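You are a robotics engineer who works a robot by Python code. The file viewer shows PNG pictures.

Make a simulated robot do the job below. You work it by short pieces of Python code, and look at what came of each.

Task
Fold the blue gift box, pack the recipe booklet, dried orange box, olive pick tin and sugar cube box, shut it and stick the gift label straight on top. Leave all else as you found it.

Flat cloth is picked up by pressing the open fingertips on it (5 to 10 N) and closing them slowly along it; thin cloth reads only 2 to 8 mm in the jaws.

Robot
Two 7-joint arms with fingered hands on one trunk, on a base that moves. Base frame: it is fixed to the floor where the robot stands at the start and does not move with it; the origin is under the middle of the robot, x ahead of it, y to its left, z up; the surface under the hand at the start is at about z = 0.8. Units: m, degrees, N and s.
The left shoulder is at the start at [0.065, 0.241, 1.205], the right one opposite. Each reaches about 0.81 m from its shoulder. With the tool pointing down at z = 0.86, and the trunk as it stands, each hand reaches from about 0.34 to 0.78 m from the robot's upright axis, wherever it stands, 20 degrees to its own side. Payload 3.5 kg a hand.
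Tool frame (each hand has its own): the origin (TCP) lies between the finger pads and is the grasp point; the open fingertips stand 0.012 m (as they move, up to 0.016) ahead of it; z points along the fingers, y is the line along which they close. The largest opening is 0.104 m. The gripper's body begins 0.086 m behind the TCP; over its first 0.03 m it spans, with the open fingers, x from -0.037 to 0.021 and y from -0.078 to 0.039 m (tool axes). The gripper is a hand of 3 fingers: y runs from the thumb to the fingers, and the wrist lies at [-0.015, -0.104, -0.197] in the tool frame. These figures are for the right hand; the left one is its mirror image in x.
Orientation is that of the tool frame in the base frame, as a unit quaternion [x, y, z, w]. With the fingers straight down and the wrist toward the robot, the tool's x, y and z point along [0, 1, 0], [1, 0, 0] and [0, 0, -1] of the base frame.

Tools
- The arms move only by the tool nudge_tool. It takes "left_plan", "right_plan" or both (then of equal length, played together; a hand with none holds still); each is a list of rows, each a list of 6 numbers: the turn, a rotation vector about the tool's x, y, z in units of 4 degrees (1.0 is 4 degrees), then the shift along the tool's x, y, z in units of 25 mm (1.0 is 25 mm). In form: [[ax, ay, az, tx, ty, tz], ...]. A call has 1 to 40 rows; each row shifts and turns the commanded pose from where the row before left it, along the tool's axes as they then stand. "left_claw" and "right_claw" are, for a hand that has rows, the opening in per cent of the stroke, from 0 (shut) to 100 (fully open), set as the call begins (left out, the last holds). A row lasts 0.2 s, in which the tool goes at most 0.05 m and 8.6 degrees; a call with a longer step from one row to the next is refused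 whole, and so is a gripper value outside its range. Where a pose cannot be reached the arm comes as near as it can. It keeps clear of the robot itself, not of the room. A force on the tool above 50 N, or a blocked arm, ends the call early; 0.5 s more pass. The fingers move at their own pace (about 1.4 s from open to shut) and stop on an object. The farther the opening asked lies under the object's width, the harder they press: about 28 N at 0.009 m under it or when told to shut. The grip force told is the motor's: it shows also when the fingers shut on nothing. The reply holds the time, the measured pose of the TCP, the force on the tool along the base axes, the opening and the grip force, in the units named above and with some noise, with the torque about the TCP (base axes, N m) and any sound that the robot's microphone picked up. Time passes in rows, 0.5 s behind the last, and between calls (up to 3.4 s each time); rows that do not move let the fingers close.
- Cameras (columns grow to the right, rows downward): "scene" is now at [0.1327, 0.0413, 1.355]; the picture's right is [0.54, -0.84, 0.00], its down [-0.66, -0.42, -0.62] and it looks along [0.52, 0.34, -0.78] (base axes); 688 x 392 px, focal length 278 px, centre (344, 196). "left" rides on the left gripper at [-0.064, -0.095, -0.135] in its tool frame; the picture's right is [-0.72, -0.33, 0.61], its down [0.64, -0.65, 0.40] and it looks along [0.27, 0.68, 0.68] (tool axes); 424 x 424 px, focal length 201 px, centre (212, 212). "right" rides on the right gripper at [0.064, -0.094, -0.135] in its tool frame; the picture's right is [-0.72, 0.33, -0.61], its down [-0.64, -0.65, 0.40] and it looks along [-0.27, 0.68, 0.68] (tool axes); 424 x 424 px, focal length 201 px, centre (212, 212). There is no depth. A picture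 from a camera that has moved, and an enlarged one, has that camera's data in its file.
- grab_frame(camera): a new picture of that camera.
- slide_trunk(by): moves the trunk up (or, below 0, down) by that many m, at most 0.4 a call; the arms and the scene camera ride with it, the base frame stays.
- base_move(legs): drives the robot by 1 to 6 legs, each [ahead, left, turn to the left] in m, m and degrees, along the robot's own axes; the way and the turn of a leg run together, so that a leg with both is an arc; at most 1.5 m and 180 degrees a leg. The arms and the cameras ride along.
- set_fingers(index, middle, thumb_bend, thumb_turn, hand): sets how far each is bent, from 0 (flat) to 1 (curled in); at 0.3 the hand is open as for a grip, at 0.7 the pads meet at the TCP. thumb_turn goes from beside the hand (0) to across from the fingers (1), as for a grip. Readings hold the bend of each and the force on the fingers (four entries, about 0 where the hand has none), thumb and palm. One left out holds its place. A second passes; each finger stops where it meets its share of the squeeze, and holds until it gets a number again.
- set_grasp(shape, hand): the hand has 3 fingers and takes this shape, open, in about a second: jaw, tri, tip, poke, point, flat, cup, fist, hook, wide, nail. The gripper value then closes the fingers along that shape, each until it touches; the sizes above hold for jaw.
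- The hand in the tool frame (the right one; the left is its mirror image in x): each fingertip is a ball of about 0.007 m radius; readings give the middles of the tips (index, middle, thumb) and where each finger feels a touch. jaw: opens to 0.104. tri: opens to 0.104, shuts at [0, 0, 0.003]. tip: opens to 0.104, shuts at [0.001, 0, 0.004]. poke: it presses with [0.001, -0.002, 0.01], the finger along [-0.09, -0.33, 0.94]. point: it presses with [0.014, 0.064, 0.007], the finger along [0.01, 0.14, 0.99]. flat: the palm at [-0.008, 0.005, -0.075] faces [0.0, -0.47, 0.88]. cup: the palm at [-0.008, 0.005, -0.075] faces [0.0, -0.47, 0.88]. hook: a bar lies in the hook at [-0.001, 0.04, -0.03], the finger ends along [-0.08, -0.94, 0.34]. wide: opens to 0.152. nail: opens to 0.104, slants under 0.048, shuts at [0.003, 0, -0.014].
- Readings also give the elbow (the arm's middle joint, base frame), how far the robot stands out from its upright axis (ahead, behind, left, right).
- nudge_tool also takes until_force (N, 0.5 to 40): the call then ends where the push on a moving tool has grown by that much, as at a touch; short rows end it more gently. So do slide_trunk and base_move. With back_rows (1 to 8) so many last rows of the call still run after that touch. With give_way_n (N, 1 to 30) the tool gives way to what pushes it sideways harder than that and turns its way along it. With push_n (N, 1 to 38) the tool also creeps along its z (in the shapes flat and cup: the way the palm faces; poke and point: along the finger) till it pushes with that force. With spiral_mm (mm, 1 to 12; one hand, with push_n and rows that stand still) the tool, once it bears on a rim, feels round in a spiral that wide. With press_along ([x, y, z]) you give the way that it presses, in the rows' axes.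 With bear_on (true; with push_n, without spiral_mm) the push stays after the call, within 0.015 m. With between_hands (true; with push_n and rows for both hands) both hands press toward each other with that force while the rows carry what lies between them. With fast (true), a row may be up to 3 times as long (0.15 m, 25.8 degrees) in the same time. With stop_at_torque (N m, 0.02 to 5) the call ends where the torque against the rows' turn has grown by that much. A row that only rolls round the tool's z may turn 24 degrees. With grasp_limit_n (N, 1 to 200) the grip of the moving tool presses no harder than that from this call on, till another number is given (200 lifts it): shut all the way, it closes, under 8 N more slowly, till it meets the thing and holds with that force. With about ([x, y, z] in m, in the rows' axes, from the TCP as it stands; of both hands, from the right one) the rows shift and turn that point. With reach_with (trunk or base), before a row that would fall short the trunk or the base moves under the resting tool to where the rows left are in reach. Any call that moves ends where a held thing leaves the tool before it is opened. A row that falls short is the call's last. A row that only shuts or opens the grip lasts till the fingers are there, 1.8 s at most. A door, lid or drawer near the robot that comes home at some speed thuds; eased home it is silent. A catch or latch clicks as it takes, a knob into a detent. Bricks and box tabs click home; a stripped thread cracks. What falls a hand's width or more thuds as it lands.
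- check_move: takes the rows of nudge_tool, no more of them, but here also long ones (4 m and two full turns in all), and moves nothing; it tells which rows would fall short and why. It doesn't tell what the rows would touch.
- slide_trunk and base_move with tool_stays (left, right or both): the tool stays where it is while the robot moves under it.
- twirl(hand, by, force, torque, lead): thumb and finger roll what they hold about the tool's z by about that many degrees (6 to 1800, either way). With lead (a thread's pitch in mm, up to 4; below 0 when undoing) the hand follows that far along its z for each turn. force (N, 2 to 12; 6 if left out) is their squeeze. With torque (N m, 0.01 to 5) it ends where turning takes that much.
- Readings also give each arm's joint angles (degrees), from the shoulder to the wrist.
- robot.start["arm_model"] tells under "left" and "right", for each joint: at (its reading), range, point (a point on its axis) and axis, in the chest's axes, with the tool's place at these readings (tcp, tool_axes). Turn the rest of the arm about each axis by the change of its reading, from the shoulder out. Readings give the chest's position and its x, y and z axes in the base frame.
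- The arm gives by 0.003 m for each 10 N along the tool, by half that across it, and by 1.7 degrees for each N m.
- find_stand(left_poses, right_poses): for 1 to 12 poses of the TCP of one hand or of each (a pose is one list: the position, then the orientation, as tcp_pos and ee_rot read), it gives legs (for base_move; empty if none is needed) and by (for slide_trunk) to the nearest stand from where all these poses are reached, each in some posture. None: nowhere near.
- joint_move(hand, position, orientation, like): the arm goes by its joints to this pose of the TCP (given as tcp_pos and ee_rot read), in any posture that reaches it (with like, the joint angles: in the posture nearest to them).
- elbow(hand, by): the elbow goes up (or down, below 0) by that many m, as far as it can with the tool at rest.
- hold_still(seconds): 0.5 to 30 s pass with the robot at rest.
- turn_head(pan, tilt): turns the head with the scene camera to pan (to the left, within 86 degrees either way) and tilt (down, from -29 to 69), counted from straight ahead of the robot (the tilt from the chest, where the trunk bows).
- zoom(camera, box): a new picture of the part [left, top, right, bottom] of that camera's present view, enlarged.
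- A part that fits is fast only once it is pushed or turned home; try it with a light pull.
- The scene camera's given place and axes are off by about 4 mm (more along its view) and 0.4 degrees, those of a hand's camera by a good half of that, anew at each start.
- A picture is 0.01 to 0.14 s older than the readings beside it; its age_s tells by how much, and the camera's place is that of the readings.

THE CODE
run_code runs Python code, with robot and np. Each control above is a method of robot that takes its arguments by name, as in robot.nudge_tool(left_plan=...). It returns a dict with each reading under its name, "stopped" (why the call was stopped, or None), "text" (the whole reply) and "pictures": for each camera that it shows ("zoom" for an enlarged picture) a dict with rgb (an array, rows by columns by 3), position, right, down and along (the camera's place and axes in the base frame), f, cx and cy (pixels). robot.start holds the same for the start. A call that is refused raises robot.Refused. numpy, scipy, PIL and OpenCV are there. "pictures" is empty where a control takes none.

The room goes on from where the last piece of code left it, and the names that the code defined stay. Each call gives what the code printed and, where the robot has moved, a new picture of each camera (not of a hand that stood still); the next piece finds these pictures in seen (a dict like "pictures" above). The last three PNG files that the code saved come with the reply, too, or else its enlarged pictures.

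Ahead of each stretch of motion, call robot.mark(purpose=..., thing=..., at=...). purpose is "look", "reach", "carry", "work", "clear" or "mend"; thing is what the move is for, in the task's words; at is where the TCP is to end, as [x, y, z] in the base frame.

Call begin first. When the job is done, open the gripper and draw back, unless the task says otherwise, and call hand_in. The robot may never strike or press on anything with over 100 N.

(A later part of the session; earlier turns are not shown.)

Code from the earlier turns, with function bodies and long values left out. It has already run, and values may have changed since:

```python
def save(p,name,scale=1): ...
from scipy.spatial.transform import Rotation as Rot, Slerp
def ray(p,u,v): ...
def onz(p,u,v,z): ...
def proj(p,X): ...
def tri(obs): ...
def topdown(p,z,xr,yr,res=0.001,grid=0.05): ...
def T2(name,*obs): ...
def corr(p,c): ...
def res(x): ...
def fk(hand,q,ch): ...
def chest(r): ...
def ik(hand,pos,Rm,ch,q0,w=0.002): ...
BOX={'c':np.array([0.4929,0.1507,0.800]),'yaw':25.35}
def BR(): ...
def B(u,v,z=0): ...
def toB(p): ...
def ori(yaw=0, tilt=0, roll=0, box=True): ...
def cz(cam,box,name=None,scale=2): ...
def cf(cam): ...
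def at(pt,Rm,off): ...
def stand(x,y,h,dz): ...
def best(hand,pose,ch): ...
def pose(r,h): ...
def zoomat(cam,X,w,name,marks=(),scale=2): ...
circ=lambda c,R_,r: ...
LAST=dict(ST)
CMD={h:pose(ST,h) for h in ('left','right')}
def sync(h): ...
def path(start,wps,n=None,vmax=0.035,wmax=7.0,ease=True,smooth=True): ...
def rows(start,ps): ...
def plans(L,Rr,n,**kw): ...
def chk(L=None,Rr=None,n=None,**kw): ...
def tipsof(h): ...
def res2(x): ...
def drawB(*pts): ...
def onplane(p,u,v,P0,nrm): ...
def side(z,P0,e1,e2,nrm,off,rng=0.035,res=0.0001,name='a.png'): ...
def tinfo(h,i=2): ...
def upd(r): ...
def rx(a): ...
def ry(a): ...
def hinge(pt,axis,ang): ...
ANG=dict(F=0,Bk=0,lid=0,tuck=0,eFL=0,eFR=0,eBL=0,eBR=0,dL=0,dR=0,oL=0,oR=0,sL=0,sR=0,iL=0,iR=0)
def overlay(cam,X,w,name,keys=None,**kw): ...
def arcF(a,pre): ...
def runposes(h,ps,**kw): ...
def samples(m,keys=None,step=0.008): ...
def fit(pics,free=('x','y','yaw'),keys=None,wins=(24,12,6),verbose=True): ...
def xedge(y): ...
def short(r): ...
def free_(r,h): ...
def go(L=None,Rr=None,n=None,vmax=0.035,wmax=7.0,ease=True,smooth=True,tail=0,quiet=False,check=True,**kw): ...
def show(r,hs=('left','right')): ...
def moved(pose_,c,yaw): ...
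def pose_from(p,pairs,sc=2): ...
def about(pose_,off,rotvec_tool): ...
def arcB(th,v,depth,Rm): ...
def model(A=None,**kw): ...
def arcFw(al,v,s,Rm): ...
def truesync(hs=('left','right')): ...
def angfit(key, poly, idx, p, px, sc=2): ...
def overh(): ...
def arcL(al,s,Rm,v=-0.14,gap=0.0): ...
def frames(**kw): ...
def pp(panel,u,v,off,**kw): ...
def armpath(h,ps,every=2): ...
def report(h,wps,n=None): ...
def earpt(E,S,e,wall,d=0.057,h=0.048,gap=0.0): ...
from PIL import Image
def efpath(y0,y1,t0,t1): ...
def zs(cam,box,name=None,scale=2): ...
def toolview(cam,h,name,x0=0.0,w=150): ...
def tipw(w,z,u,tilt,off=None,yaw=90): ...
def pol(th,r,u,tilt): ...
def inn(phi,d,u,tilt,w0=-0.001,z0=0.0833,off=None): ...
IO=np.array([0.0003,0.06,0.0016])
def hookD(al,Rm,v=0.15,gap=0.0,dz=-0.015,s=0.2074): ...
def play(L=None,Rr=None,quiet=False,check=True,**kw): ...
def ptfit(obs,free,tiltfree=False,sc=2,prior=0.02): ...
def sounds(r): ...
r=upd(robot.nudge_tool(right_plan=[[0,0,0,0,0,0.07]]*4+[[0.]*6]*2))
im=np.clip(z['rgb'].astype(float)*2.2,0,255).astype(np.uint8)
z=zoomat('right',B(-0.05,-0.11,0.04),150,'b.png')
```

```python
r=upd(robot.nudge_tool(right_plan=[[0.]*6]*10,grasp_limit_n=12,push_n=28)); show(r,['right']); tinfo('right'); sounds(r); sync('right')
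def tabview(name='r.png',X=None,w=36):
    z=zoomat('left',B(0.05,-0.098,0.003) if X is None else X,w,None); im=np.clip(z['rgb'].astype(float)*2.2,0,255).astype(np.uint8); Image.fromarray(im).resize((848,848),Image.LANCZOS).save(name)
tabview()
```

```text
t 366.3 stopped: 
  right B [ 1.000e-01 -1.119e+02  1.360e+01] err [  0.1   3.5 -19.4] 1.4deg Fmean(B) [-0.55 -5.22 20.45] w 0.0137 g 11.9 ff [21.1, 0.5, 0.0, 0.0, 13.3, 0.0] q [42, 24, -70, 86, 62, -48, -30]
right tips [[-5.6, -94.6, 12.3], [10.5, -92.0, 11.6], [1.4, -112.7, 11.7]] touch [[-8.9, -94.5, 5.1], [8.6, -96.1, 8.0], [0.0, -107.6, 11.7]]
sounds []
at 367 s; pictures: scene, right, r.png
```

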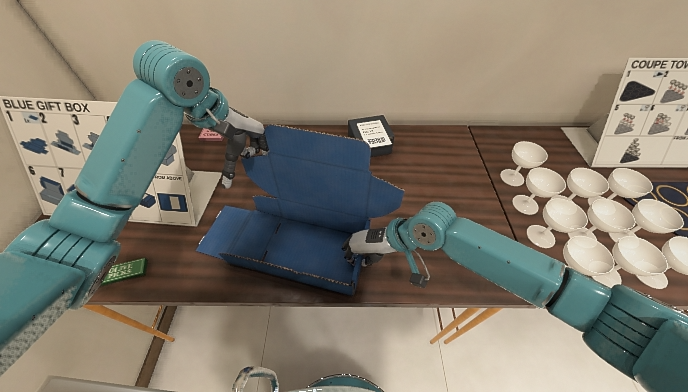

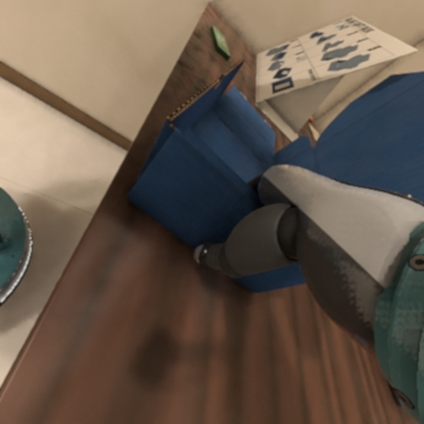

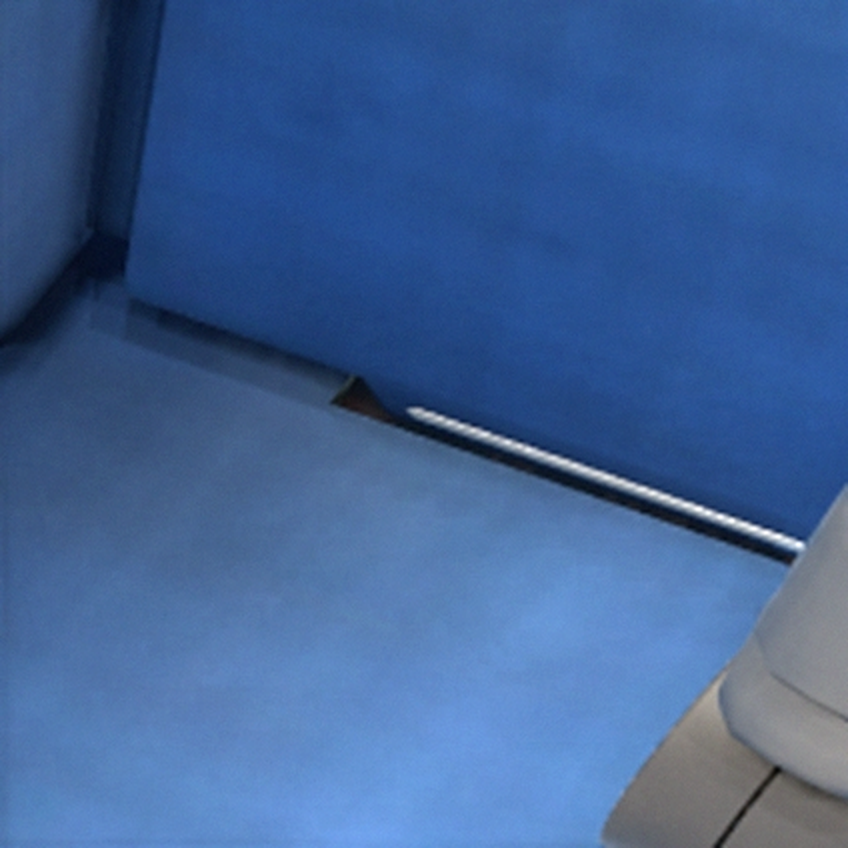

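```python
Z1=zoomat('scene',B(0.04,0.0,0.08),330,None)
ob=[(Z1,'iL',-.071,.2826,0,(159,516)),(Z1,'iL',.071,.2826,0,(279,328)),(Z1,'oL',.0785,.1993,0,(402,347)),(Z1,'base',.0565,.1125,0,(509,403)),(Z1,'base',.025,.1125,0,(491,443)),(Z1,'base',-.025,.1125,0,(454,517)),(Z1,'base',-.081,-.1195,0.001,(812,704)),
(Z1,'dL',.275,.178,0,(345,134)),(Z1,'dR',.275,-.178,0,(1027,270)),(Z1,'lid',.3085,-.1083,0,(889,191)),(Z1,'eFL',-.1383,.1888,0,(253,531)),(Z1,'F',-.156,-.1164,0,(808,660))]
ANG['lid']=0
ptfit(ob,('x','y','yaw','Bk','F'))
z=zoomat('left',B(0.04,0.275,0.003),40,'a.png',[model()['iL']])
z=zoomat('left',B(0.07,-0.115,0.082),36,'r.png',[model()[k] for k in('oR','sR','iR')])
z=zoomat('scene',B(-0.07,-0.115,0.06),58,'b.png',[model()[k] for k in('oR','sR','iR')])
```

```text
{'x': 421.1, 'y': 114.5, 'yaw': -8.9, 'Bk': 88.9, 'F': 84.8} res [-1, 1, 2, 1, -2, -1, 1, -1, -1, 1, 2, -2, 2, 6, -1, -1, -1, -1, -2, 1, 0, -5, 2, 2]
at 371 s; pictures: a.png, r.png, b.png
```

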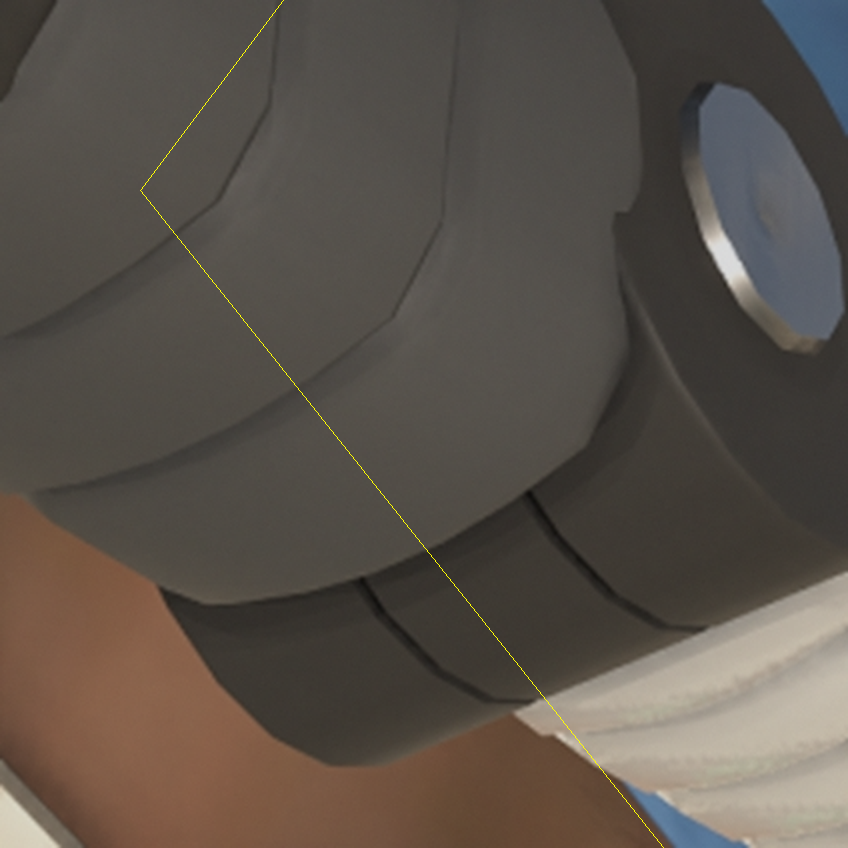

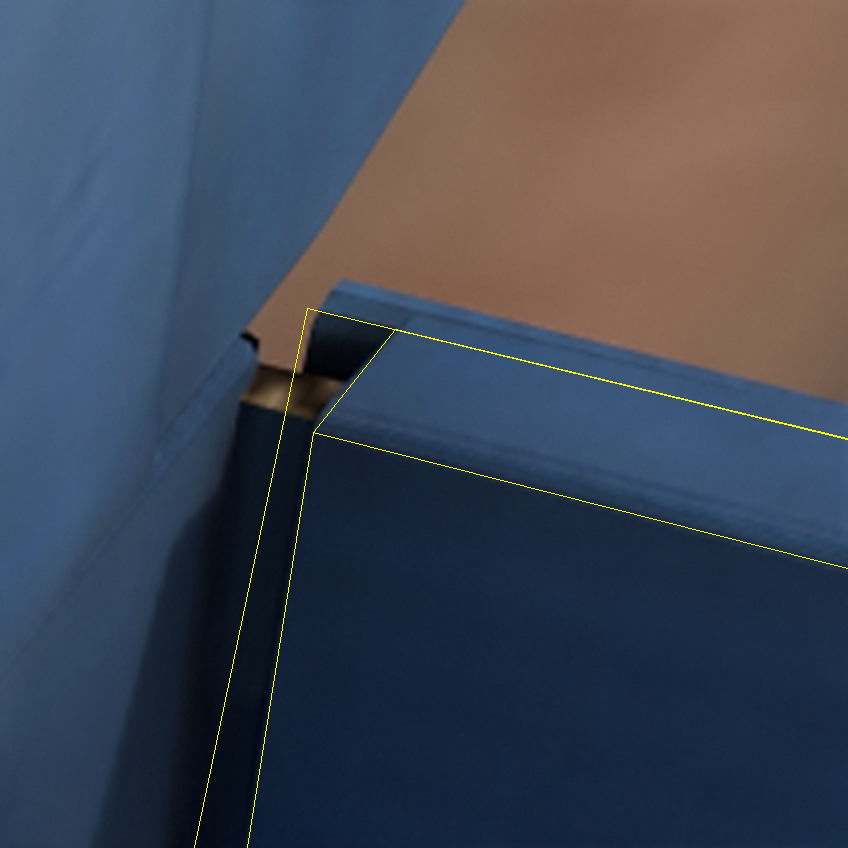

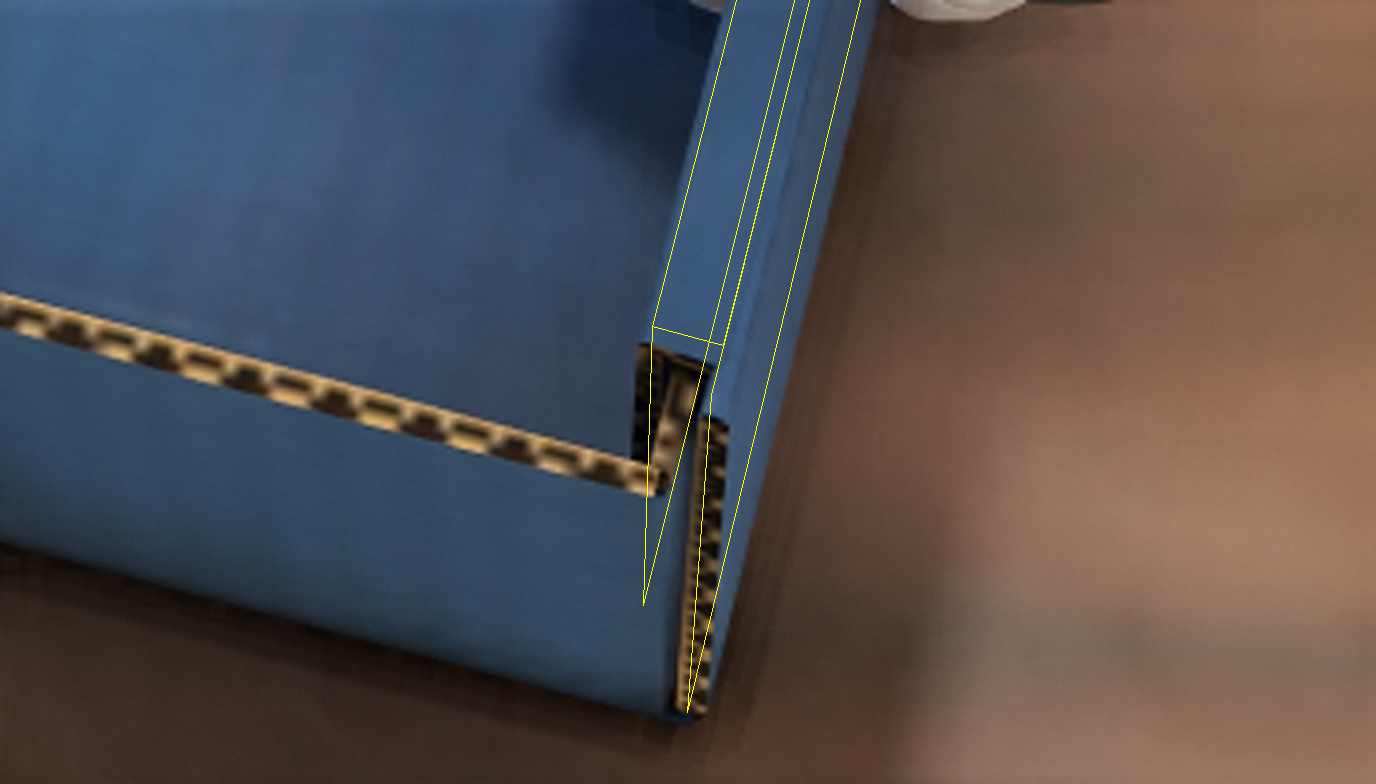

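```python
SOUNDS=[]
def _wrap(nm):
    f=getattr(robot,nm)
    def g(*a,**k):
        r=f(*a,**k)
        try:
            s=[l for l in r['text'].split('\n') if any(q in l.lower() for q in ('sound','click','heard','thud','microphone'))]
            if s: SOUNDS.append((nm,s)); print('SOUND',nm,s)
        except Exception: pass
        return r
    return g
try:
    for nm in ('nudge_tool','grab_frame','zoom','check_move','hold_still','set_grasp','base_move','slide_trunk'): setattr(robot,nm,_wrap(nm))
except Exception as e: print('wrap',e)
r=upd(robot.nudge_tool(right_plan=[[0,-0.5,0,0,0,0]]*5+[[0.]*6]*4,about=[0.006,0.017,0.004],push_n=28)); sync('right'); show(r,['right']); tinfo('right'); sounds(r)
tabview(X=B(0.05,-0.11,0.003))
```

```text
t 374.7 stopped: 
  right B [-1.000e-01 -1.232e+02  1.330e+01] err [0. 0. 0.] 0.0deg Fmean(B) [-2.38 -4.26 28.08] w 0.0133 g 11.9 ff [27.9, 0.0, 0.0, 0.0, 12.4, 0.0] q [38, 25, -70, 94, 44, -45, -21]
right tips [[-4.0, -105.6, 10.5], [11.6, -104.0, 13.2], [2.7, -126.6, 11.1]] touch [[-6.6, -106.7, 2.6], None, [1.9, -121.4, 9.7]]
sounds []
at 375 s; pictures: scene, right, r.png
```

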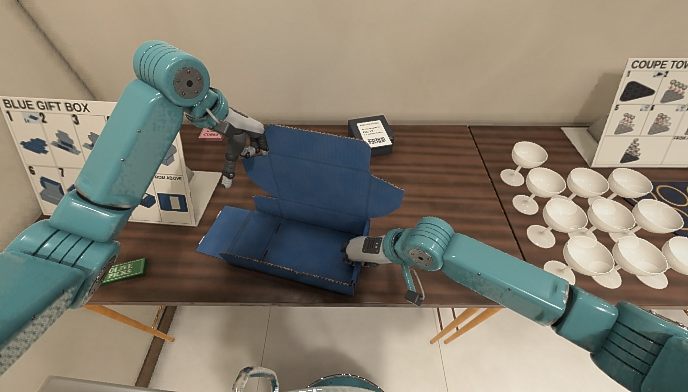

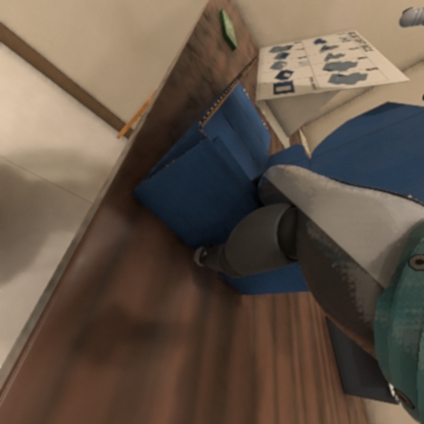

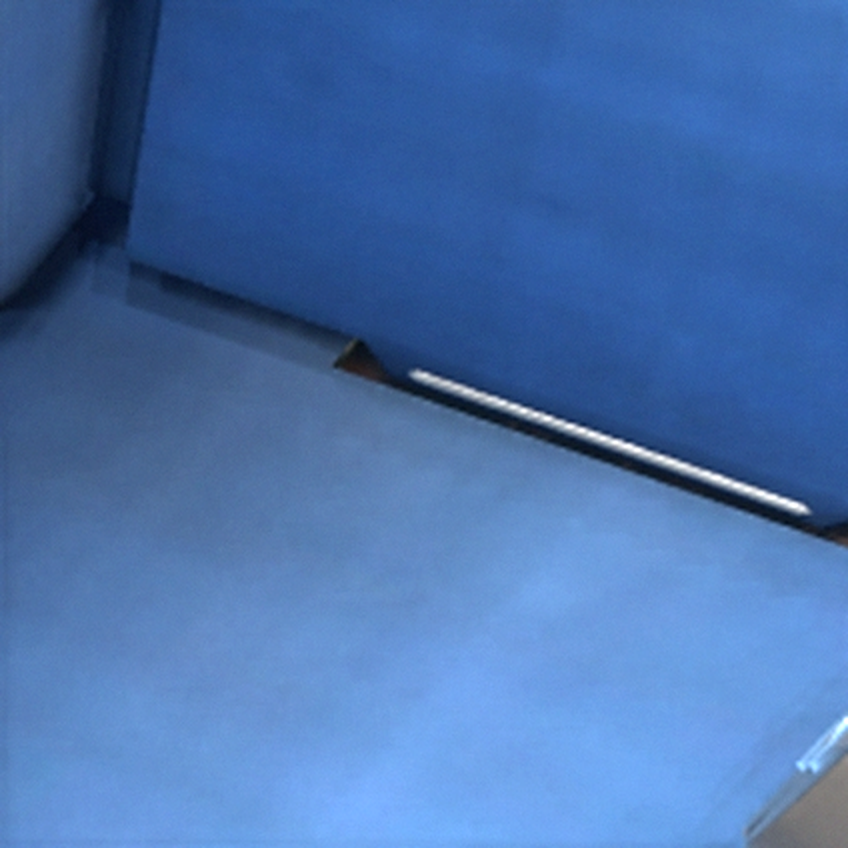

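```python
r=upd(robot.nudge_tool(right_plan=[[0,-0.5,0,0,0,0]]*6+[[0.]*6]*3,about=[0.006,0.017,0.004],push_n=26)); sync('right'); show(r,['right']); tinfo('right'); sounds(r); print(LAST['right_torque'],LAST['right_touch'])
tabview(X=B(0.05,-0.11,0.003))
z=zoomat('left',B(0.0,-0.11,0.06),110,'a.png')
```

```text
t 379.1 stopped: 
  right B [  -3.6 -122.9   14.7] err [0. 0. 0.] 0.0deg Fmean(B) [-3.66 -2.69 27.02] w 0.0131 g 12.1 ff [28.7, 0.0, 0.0, 0.0, 11.0, 1.2] q [32, 25, -70, 100, 24, -44, -16]
right tips [[-8.6, -107.3, 11.8], [7.9, -103.6, 16.9], [-0.7, -127.4, 11.9]] touch [[-7.5, -107.6, 3.9], None, [-0.3, -121.1, 12.6]]
sounds []
[0.46, 0.22, 0.02] [[0.0085, 0.0148, 0.0087], None, [-0.0021, 0.0019, 0.0032]]
at 380 s; pictures: scene, right, r.png, a.png
```

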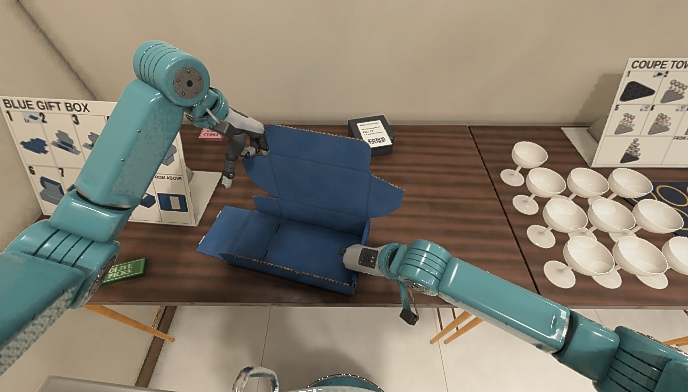

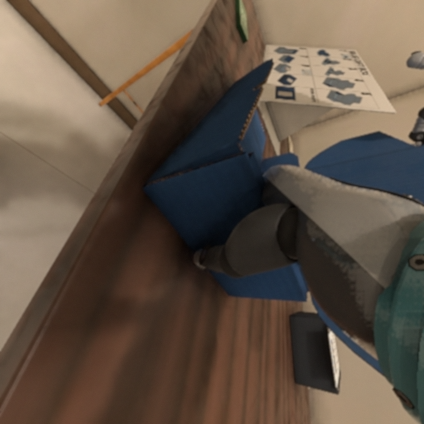

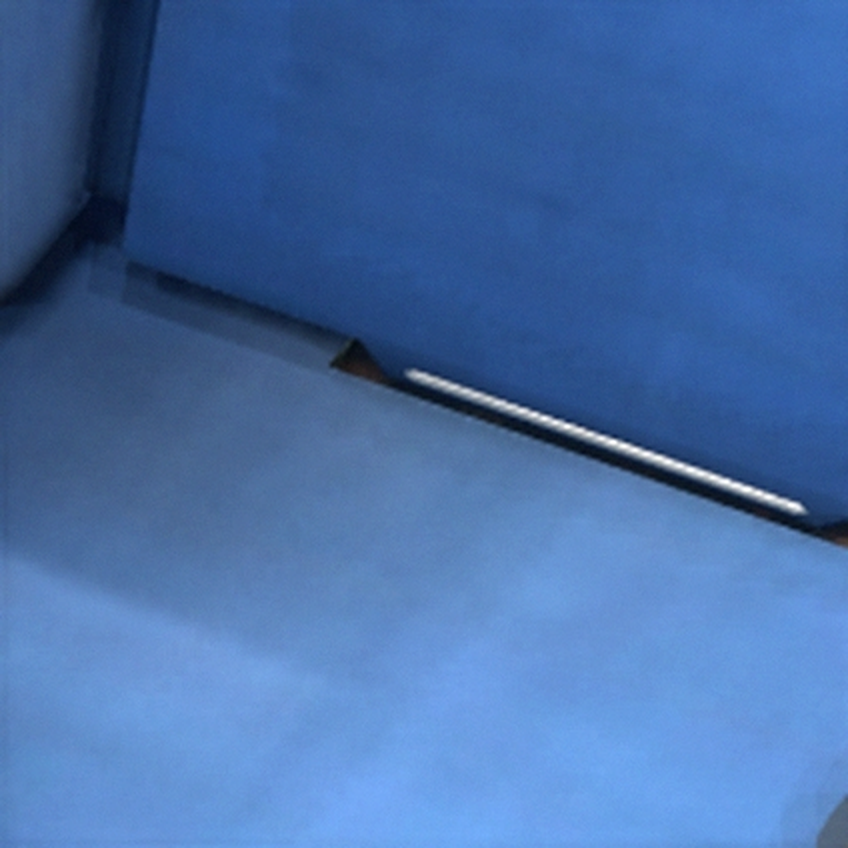

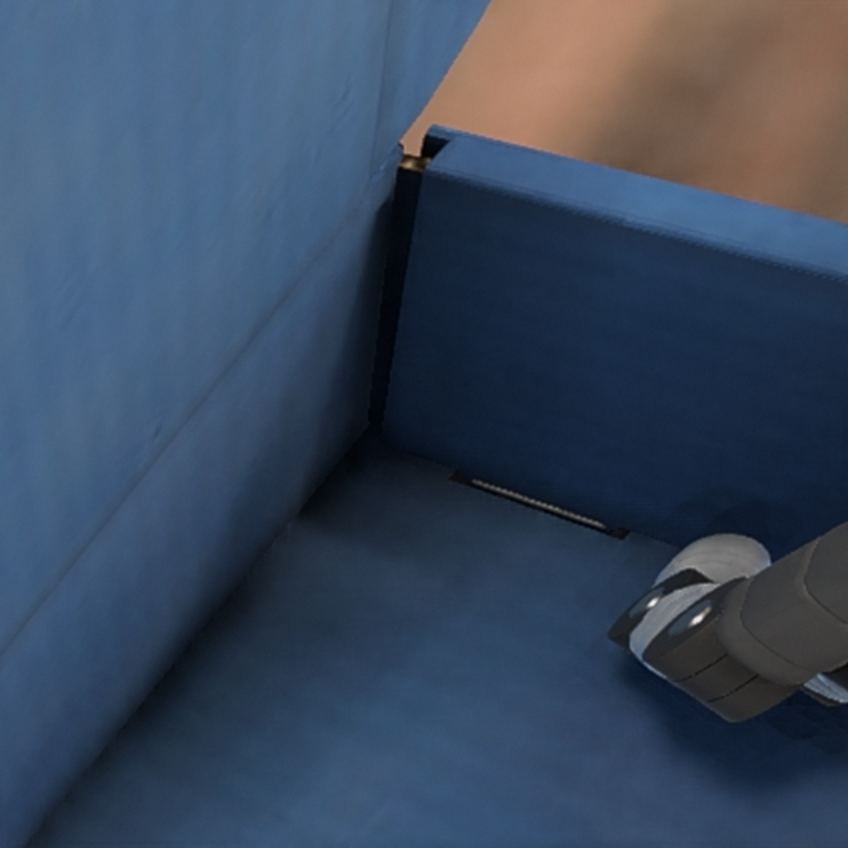

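```python
r=upd(robot.nudge_tool(right_plan=[[0,-0.35,0,0,0,0]]*3+[[0.]*6]*4,about=[0.006,0.017,0.004],push_n=28)); sync('right'); show(r,['right']); tinfo('right'); sounds(r); print(LAST['right_torque'],LAST['right_touch'])
tabview(X=B(0.05,-0.11,0.003))
```

```text
t 384.1 stopped: 
  right B [  -3.  -122.4   14.6] err [0. 0. 0.] 0.0deg Fmean(B) [-2.77 -1.74 29.69] w 0.0131 g 12.0 ff [29.4, 0.1, 0.0, 0.0, 12.1, 5.2] q [30, 25, -69, 101, 17, -44, -14]
right tips [[-6.8, -107.3, 11.8], [8.4, -103.2, 17.5], [-0.0, -127.2, 12.6]] touch [[-7.1, -107.2, 3.7], None, [-0.1, -120.7, 12.7]]
sounds []
[0.46, 0.59, -0.04] [[0.0092, 0.0146, 0.0082], None, [-0.0017, 0.0018, 0.003]]
at 384 s; pictures: scene, right, r.png
```

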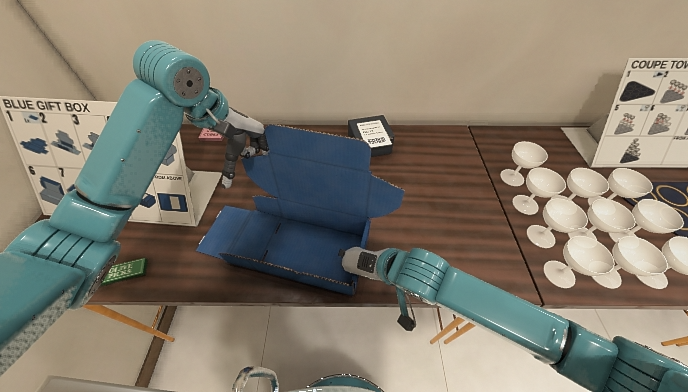

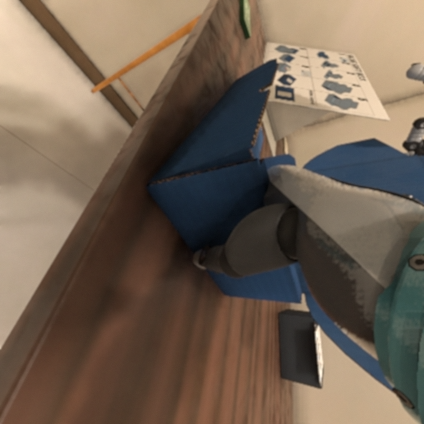

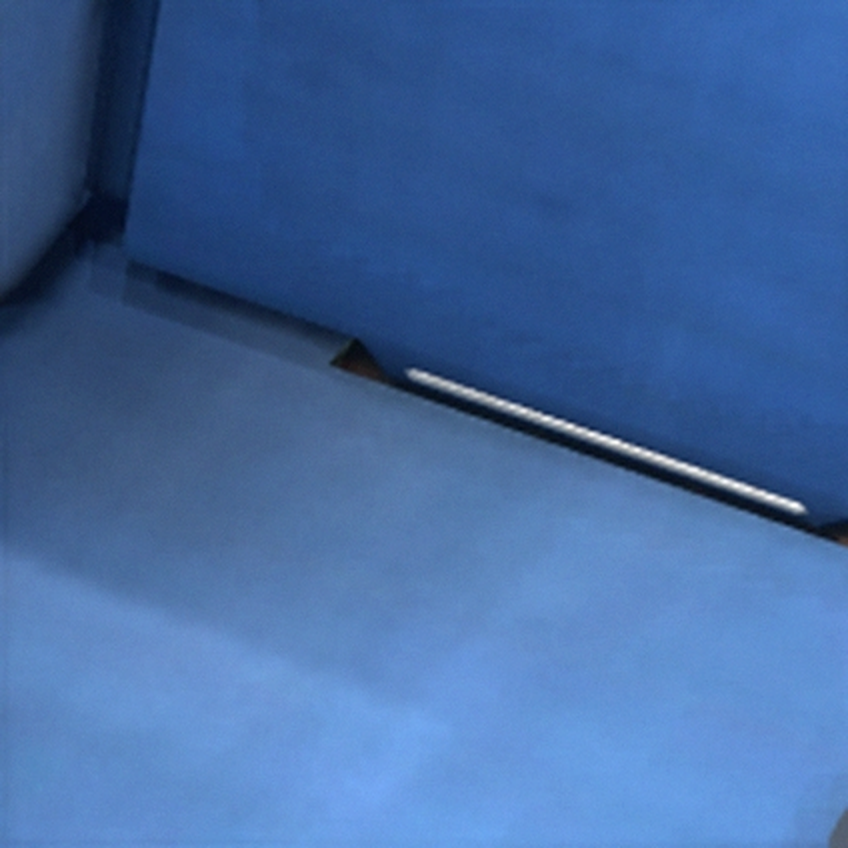

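```python
r=upd(robot.nudge_tool(right_plan=[[0,-0.45,0,0,0,0]]*5+[[0.]*6]*4,about=[0.006,0.017,0.004],push_n=28)); sync('right'); show(r,['right']); tinfo('right'); sounds(r); print(LAST['right_torque'],LAST['right_touch'])
tabview(X=B(0.05,-0.11,0.003))
```

```text
SOUND nudge_tool ['heard: click, click']
t 388.4 stopped: 
  right B [  -2.4 -119.8   16. ] err [0. 0. 0.] 0.0deg Fmean(B) [ 3.12  0.26 37.01] w 0.0118 g 11.4 ff [18.5, 0.1, 0.1, 0.0, 11.9, 28.0] q [26, 24, -68, 102, 5, -45, -13]
   heard click, click
right tips [[-6.6, -105.6, 12.7], [8.7, -100.6, 19.9], [-0.2, -124.9, 13.9]] touch [[-4.4, -106.2, 5.7], None, [0.1, -119.7, 13.3]]
sounds ['heard: click, click']
[0.26, 2.14, -0.32] [[0.0079, 0.0132, 0.0075], None, [-0.0007, 0.0001, 0.0036]]
at 389 s; pictures: scene, right, r.png
```

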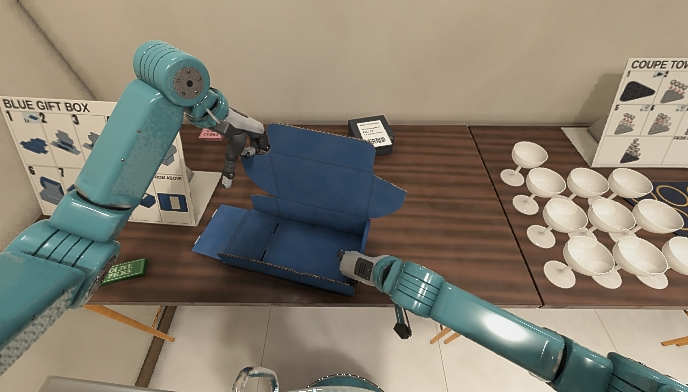

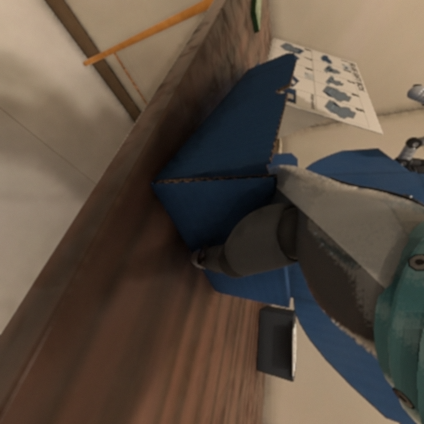

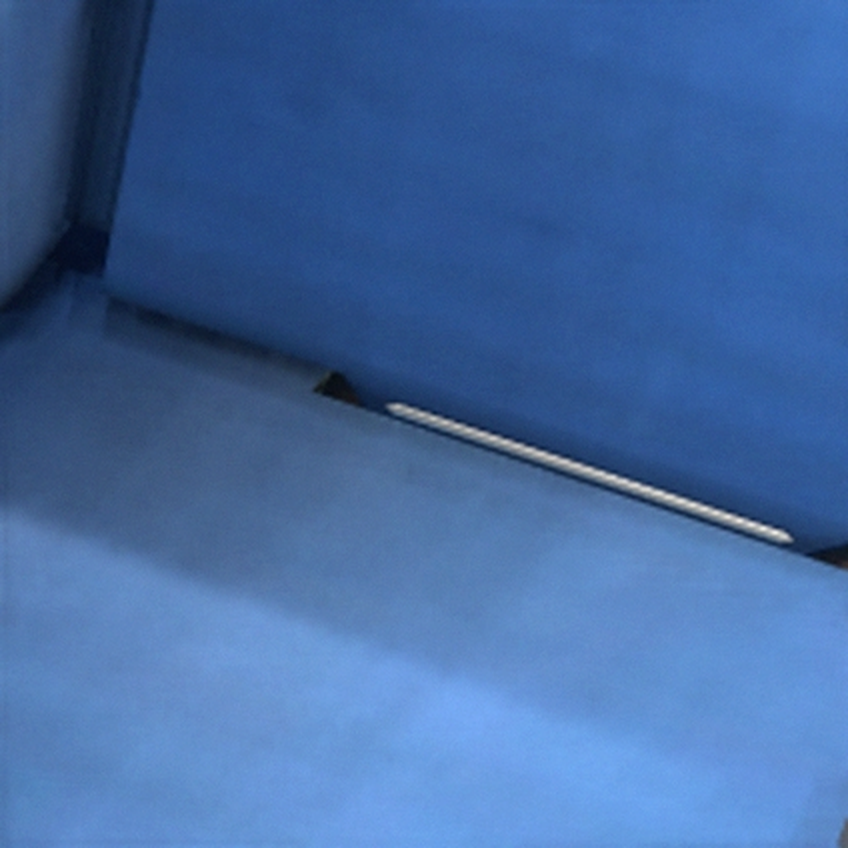

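```python
Z1=zoomat('scene',B(0.04,0.0,0.08),330,'a.png')
truesync(); print(toB(CMD['right'][0]),toB(pose(LAST,'right')[0]))
```

```text
[-0.00157891 -0.12683695 -0.00176008] [-0.00243272 -0.11977529  0.016     ]
at 392 s; pictures: scene, a.png
```

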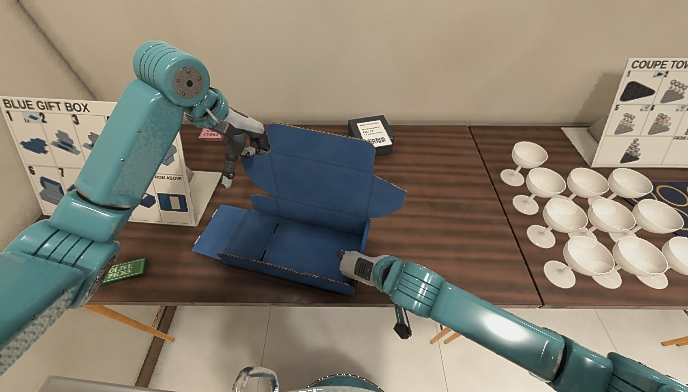

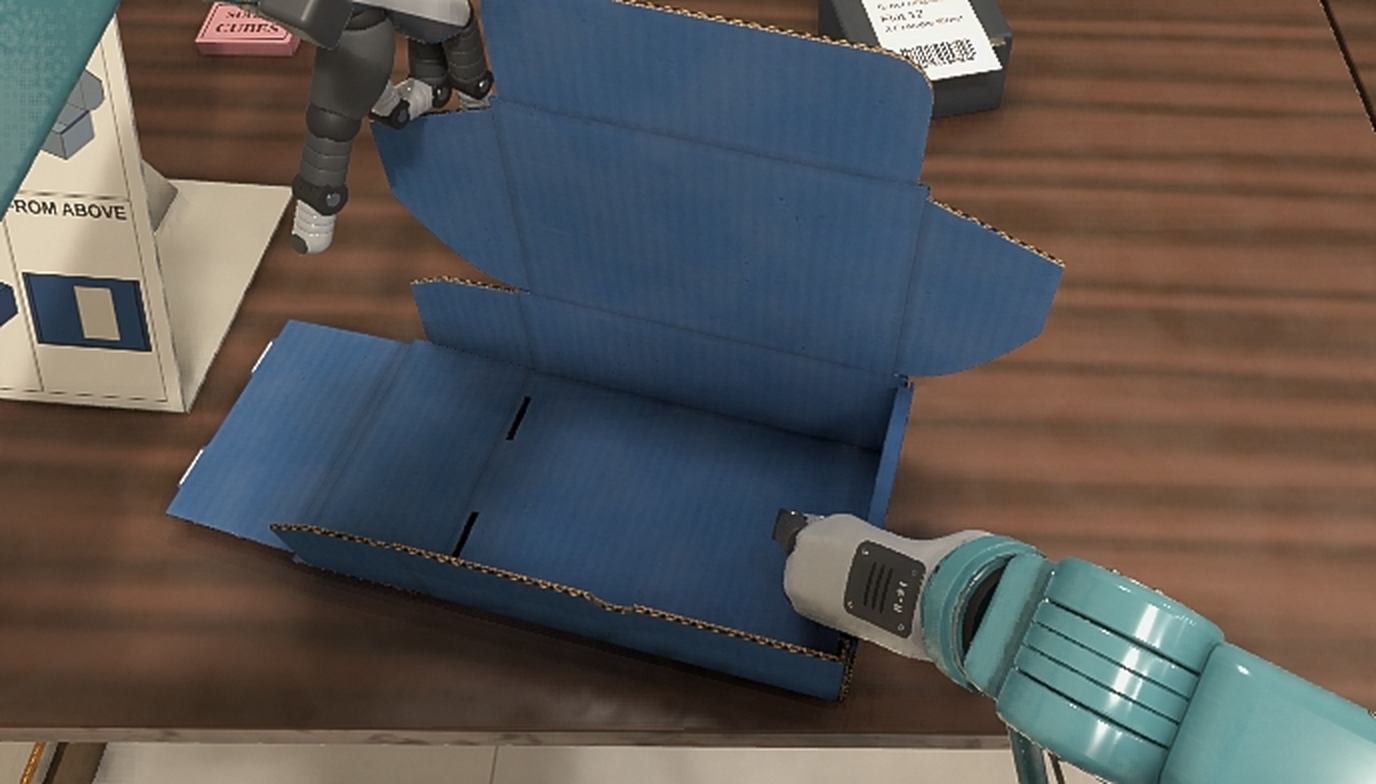

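```python
ob=[(Z1,'iL',-.071,.2826,0,(166,512)),(Z1,'iL',.071,.2826,0,(289,320)),(Z1,'oL',.0785,.1993,0,(416,339)),(Z1,'base',.0565,.1125,0,(528,397)),(Z1,'base',.025,.1125,0,(509,439)),(Z1,'base',-.025,.1125,0,(474,513)),(Z1,'base',-.081,-.1195,0.001,(842,702)),
(Z1,'dR',.275,-.178,0,(1063,267)),(Z1,'lid',.3085,-.1083,0,(929,187)),(Z1,'eFL',-.1383,.1888,0,(271,526)),(Z1,'F',-.156,-.1164,0,(840,658))]
ptfit(ob,('x','y','yaw','Bk','F'),True)
pR,RR=pose(LAST,'right'); print(Rot.from_matrix(ori(90,0).T@RR).as_rotvec(degrees=True), Rot.from_matrix(ori(90,0).T@CMD['right'][1]).as_rotvec(degrees=True)); tinfo('right'); print(LAST['right_fingertips'])
```

```text
{'x': 420.6, 'y': 117.0, 'yaw': -7.5, 'Bk': 88.8, 'F': 83.5, 'roll': 2.6, 'pitch': 0.8, 'dz': 2.0} res [0, 0, 0, 1, -2, 0, 0, 0, -1, 0, 2, -3, -1, 1, -1, -1, 0, 1, 0, -2, 5, 2]
[  0.08521068 -32.47645815   4.57531534] [  1.30965567 -35.19868678   4.03643452]
right tips [[-8.4, -107.7, 12.7], [6.9, -103.1, 19.9], [-2.6, -127.2, 13.9]] touch [[-6.3, -108.4, 5.7], None, [-2.1, -122.1, 13.3]]
[[0.006, 0.0139, 0.0004], [-0.0104, 0.0198, 0.0025], [-0.001, -0.005, 0.003]]
at 392 s; pictures: none, as the robot has not moved
```

```python
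import copy
ANG.update(Bk=89,F=84,oR=90,sR=90,iR=90,eFR=90,eBR=90)
IR=np.array(LAST['right_fingertips'][0]); ti=toB(tipsof('right')[0])
def rpose(roll,z,yaw=90-4.0): 
    Rm=ori(90,0)@Rot.from_rotvec([0,0,np.radians(4)]).as_matrix()@Rot.from_rotvec([0,np.radians(roll),0]).as_matrix()
    return at(B(ti[0],-0.109,z),Rm,IR)
un=[rpose(-26,0.005),rpose(-17,0.0085),rpose(-10,0.0115)]
p0=rpose(-10,0.0125)
c0=BOX['c'][:2].copy(); y0=BOX['yaw']; cT=np.array([0.405,0.03]); yT=20
pT=moved(p0,cT,yT)
mv=[]
for f in (0.25,0.5,0.75,1):
    mv.append((p0[0]+(pT[0]-p0[0])*f,Rot.from_euler('z',(yT-y0)*f,degrees=True).as_matrix()@p0[1]))
Rps=path(CMD['right'],un,5,ease=False)+path(un[-1],mv,12)
La=[at(B(0.10,0.185,0.20),ori(-14,-14),IO)]
OLD=copy.deepcopy(BOX); BOX['c'][:2]=cT; BOX['yaw']=yT
overh()
def ebL(e,h=0.045,d=0.057,gap=0):
    f=e/137; return at(earpt('B','L',e,ANG['Bk'],d=d,h=h,gap=gap),ori(-82+26*f,8-8*f),IO)
Lb=[at(B(0.17,0.24,0.15),ori(-60,-2),IO),at(B(0.125,0.19,0.075),ori(-80,7),IO)]
def efL(e,h=0.043,d=0.057,gap=0):
    f=e/137; return at(earpt('F','L',e,ANG['F'],d=d,h=h,gap=gap),ori(-105+5*f,-6+3*f),IO)
t1=[ebL(e) for e in (0,25,50,75,100,120,137)]; t2=[at(B(-0.03,0.17,0.085),ori(-90,-4),IO),at(B(-0.11,0.185,0.05),ori(-105,-6),IO)]+[efL(e) for e in (0,50,100,137)]
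BOX.update(OLD)
Lps=path(CMD['left'],La+Lb,len(Rps))
c=robot.check_move(left_plan=rows(CMD['left'],Lps),right_plan=rows(CMD['right'],Rps)); print(c['text'][:300])
print(np.abs(np.array(rows(CMD['left'],Lps))).max(0))
report('left',La+Lb+t1+t2); chk(La+Lb+t1+t2,None,n=40); report('right',un+mv)
```

```text
baseFL [0.291 0.115] overhang 0.006; wingL [0.242 0.271] overhang 0.04; baseFR [ 0.372 -0.108] overhang -0.054; wingR [ 0.435 -0.26 ] overhang -0.101; 
every row is in reach
left fingertips at the last pose, as now bent (base frame): [[0.456, 0.253, 0.874], [0.43, 0.316, 0.916], [0.398, 0.353, 0.86]]
right fingertips at the last pose, as now bent (base frame): [[0.434, -0.076, 0.812], [0.449, -0.065, 0.814], [0.447, -0.092, 0.811]]
[0.50062158 0.10860748 0.84627235 0.72601896 0.51741047 0.62628889]
[ 45  36 -27 101  49 -98  10] elbow [0.23 0.41 1.11] wrist [0.45 0.29 1.23] 0
[ 38  48 -21 102  59 -87  -1] elbow [0.18 0.46 1.12] wrist [0.43 0.37 1.22] 0
[ 12  53  -6 104  72 -69 -28] elbow [0.1  0.48 1.11] wrist [0.37 0.43 1.15] 0
[ 11  45 -10  93  80 -65 -56] elbow [0.1  0.45 1.07] wrist [0.38 0.42 1.06] 0
[ -3  42  -9 106  71 -57 -49] elbow [0.04 0.44 1.06] wrist [0.31 0.37 1.03] 0
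[ -9  25 -12 122  34 -66 -20] elbow [0.01 0.36 1.01] wrist [0.27 0.26 1.04] 0
[ -2  27 -15 122  38 -73 -21] elbow [0.04 0.37 1.01] wrist [0.29 0.26 1.06] 0
[ -6  42  -8 125  60 -75 -38] elbow [0.03 0.44 1.05] wrist [0.28 0.32 1.09] 0
[-15  48 -13 129  62 -72 -51] elbow [0.   0.46 1.08] wrist [0.24 0.31 1.07] 0
[  3  42 -19 115  65 -76 -54] elbow [0.07 0.43 1.05] wrist [0.32 0.31 1.06] 0
[ 10  33 -27 114  57 -77 -45] elbow [0.09 0.4  1.03] wrist [0.33 0.25 1.06] 0
every row is in reach
left fingertips at the last pose, as now bent (base frame): [[0.342, 0.096, 0.849], [0.341, 0.155, 0.902], [0.322, 0.21, 0.856]]
[ 26  23 -68  99   5 -43 -13] elbow [ 0.16 -0.34  1.02] wrist [ 0.29 -0.09  0.98] 0
[ 35  23 -68  96  35 -48 -20] elbow [ 0.2  -0.34  1.04] wrist [ 0.34 -0.1   1.01] 0
[ 40  26 -64  86  65 -51 -53] elbow [ 0.22 -0.35  1.06] wrist [ 0.41 -0.15  1.01] 0
[ 43  26 -60  75  81 -60 -81] elbow [ 0.23 -0.35  1.07] wrist [ 0.45 -0.19  1.01] 0
at 395 s; pictures: scene
```

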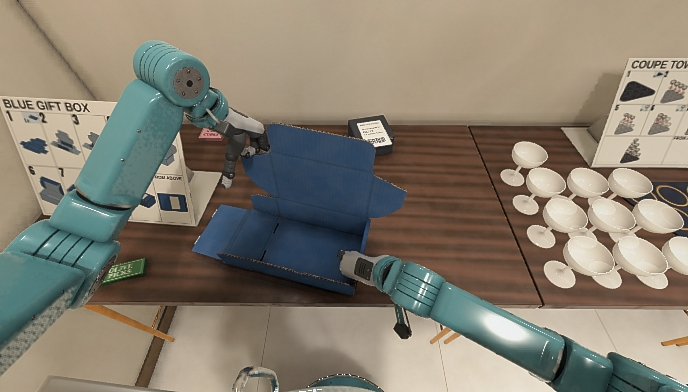

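```python
Lps=path(CMD['left'],La+Lb[:1],len(Rps))
robot.mark(purpose='carry',thing='blue gift box: turn it so that its left wing overhangs the table edge',at=[float(x) for x in mv[-1][0]])
r=play(Lps,Rps,grasp_limit_n=15)
BOX['c'][:2]=cT; BOX['yaw']=yT
tinfo('right')
Z1=overlay('scene',B(0.02,0.05,0.06),360,'a.png')
```

```text
t 399.5 stopped: 
  left B [-14.9 236.  154. ] err [-0.1  0.9  0.3] 0.3deg F(B) [ 0.07 -0.5   0.  ] w 0.0967 g 0.0 ff [0.0, 0.0, 0.0, 0.0, 0.1, 0.1] q [12, 45, 2, 106, 64, -80, -28]
  right B [  49.  -199.3   15.5] err [-0.6 -0.   1.6] 0.3deg F(B) [ 0.71 -0.01  3.  ] w 0.0121 g 14.8 ff [11.0, 1.7, 0.1, 0.0, 10.4, 0.1] q [49, 29, -70, 76, 88, -55, -80]
right tips [[-7.0, -104.8, 11.4], [7.9, -104.0, 15.0], [-3.4, -124.3, 13.8]] touch [[-8.5, -107.8, 10.4], [8.8, -109.9, 16.0], [-2.5, -117.7, 14.5]]
at 400 s; pictures: scene, right, left, a.png
```

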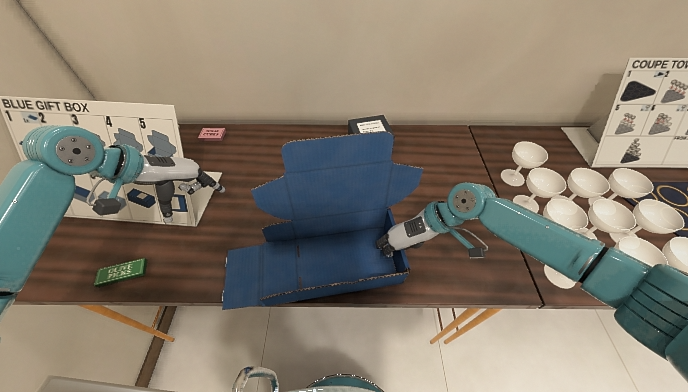

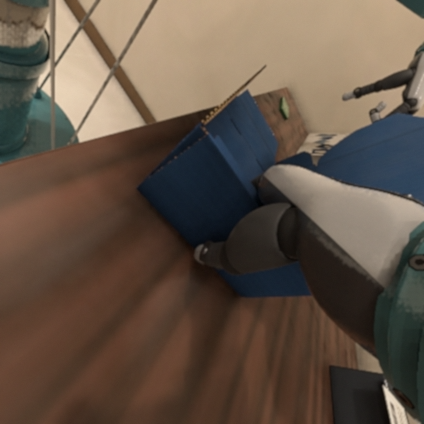

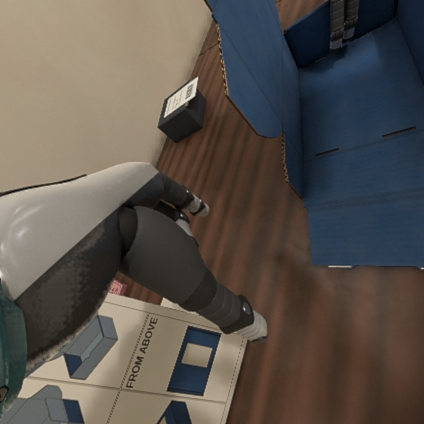

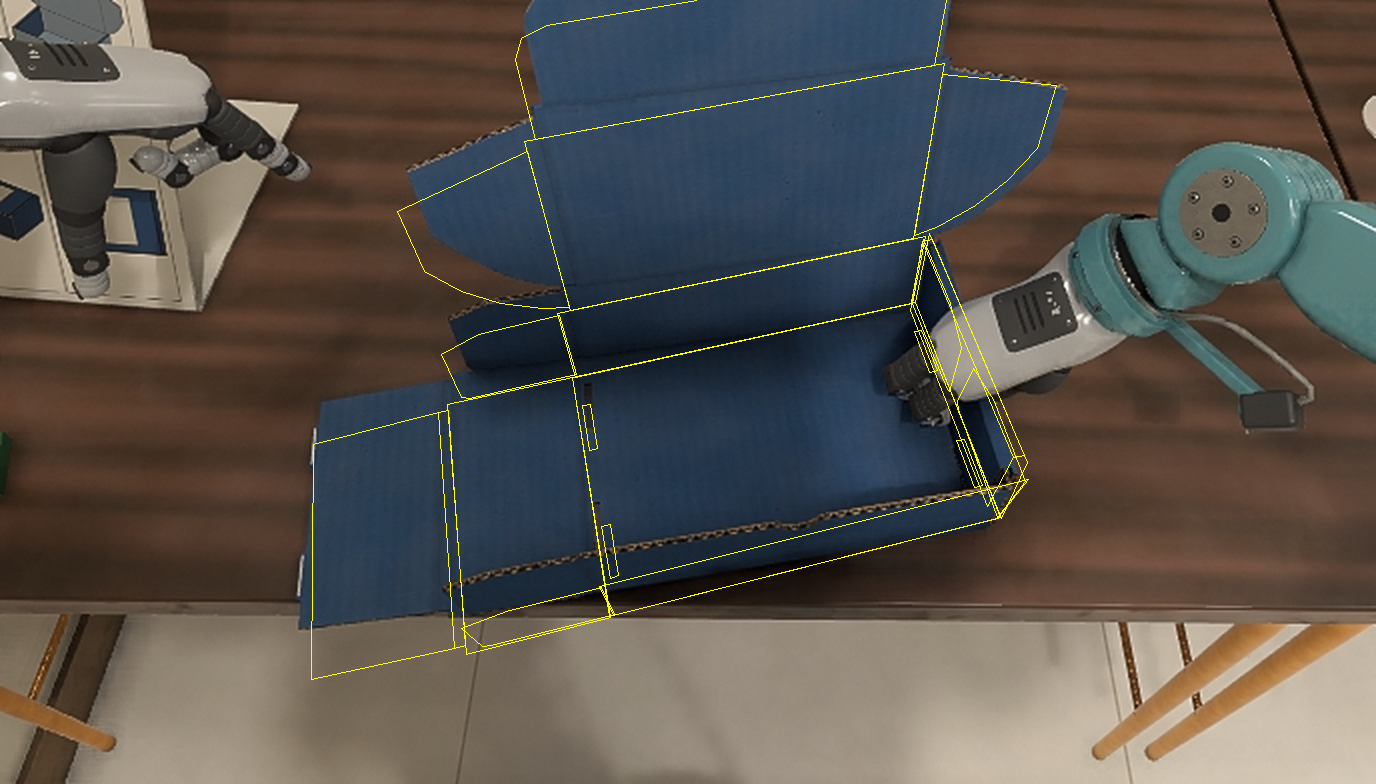

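```python
ob=[(Z1,'iL',-.071,.2826,0,(301,627)),(Z1,'iL',.071,.2826,0,(321,402)),(Z1,'base',.0565,.1125,0,(587,384)),(Z1,'base',-.025,.1125,0,(596,503)),(Z1,'base',-.081,-.1195,0.001,(996,523)),
(Z1,'dR',.275,-.178,0,(1066,89)),(Z1,'dL',.275,.178,0,(408,172)),(Z1,'eFL',-.1383,.1888,0,(446,590))]
ptfit(ob,('x','y','yaw','Bk','F'),True); ptfit(ob,('x','y','yaw')); overh()
print(BOX)
```

```text
{'x': 412.0, 'y': 33.6, 'yaw': 16.0, 'Bk': 89.3, 'F': 81.7, 'roll': 0.4, 'pitch': 1.3, 'dz': 1.1} res [-1, 1, 0, 1, 1, -2, 2, -3, -2, 1, 0, -1, 1, 1, -1, 0]
{'x': 413.6, 'y': 34.3, 'yaw': 15.9} res [1, 0, 1, 0, 1, -4, 1, -4, -4, 0, 0, 1, -2, 6, 0, 2]
baseFL [0.306 0.127] overhang -0.011; wingL [0.268 0.287] overhang 0.012; baseFR [ 0.371 -0.101] overhang -0.053; wingR [ 0.423 -0.257] overhang -0.09; 
{'c': array([0.41363175, 0.03429158, 0.8       ]), 'yaw': np.float64(15.927693937992524)}
at 400 s; pictures: none, as the robot has not moved
```

```python
p0=CMD['right']; y0=BOX['yaw']
pT=moved(p0,(0.403,0.032),19.5); pT=(pT[0]+[0,0,0.0005],Rot.from_euler('z',1.5,degrees=True).as_matrix()@pT[1])
BOX['c'][:2]=(0.403,0.032); BOX['yaw']=19.5
r=play(path(CMD['left'],[at(B(0.14,0.205,0.10),ori(-76,5),IO)],6),path(p0,[pT],5))
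Z1=overlay('scene',B(0.02,0.05,0.06),360,'a.png')
```

```text
t 403.5 stopped: 
  left B [126.3 261.7  95.2] err [ 1.1 -1.4 -1.2] 0.3deg F(B) [-0.14  0.79  0.7 ] w 0.0967 g 0.1 ff [0.0, 0.0, 0.0, 0.1, 0.0, 0.1] q [11, 40, -2, 96, 74, -73, -53]
  right B [  -3.7 -126.3   14.4] err [ 0.6 -1.3 -0. ] 0.2deg F(B) [ 0.5  -0.07  3.2 ] w 0.012 g 15.4 ff [11.7, 1.1, 0.0, 0.0, 11.0, 0.0] q [49, 28, -70, 74, 90, -58, -86]
at 404 s; pictures: scene, right, left, a.png
```

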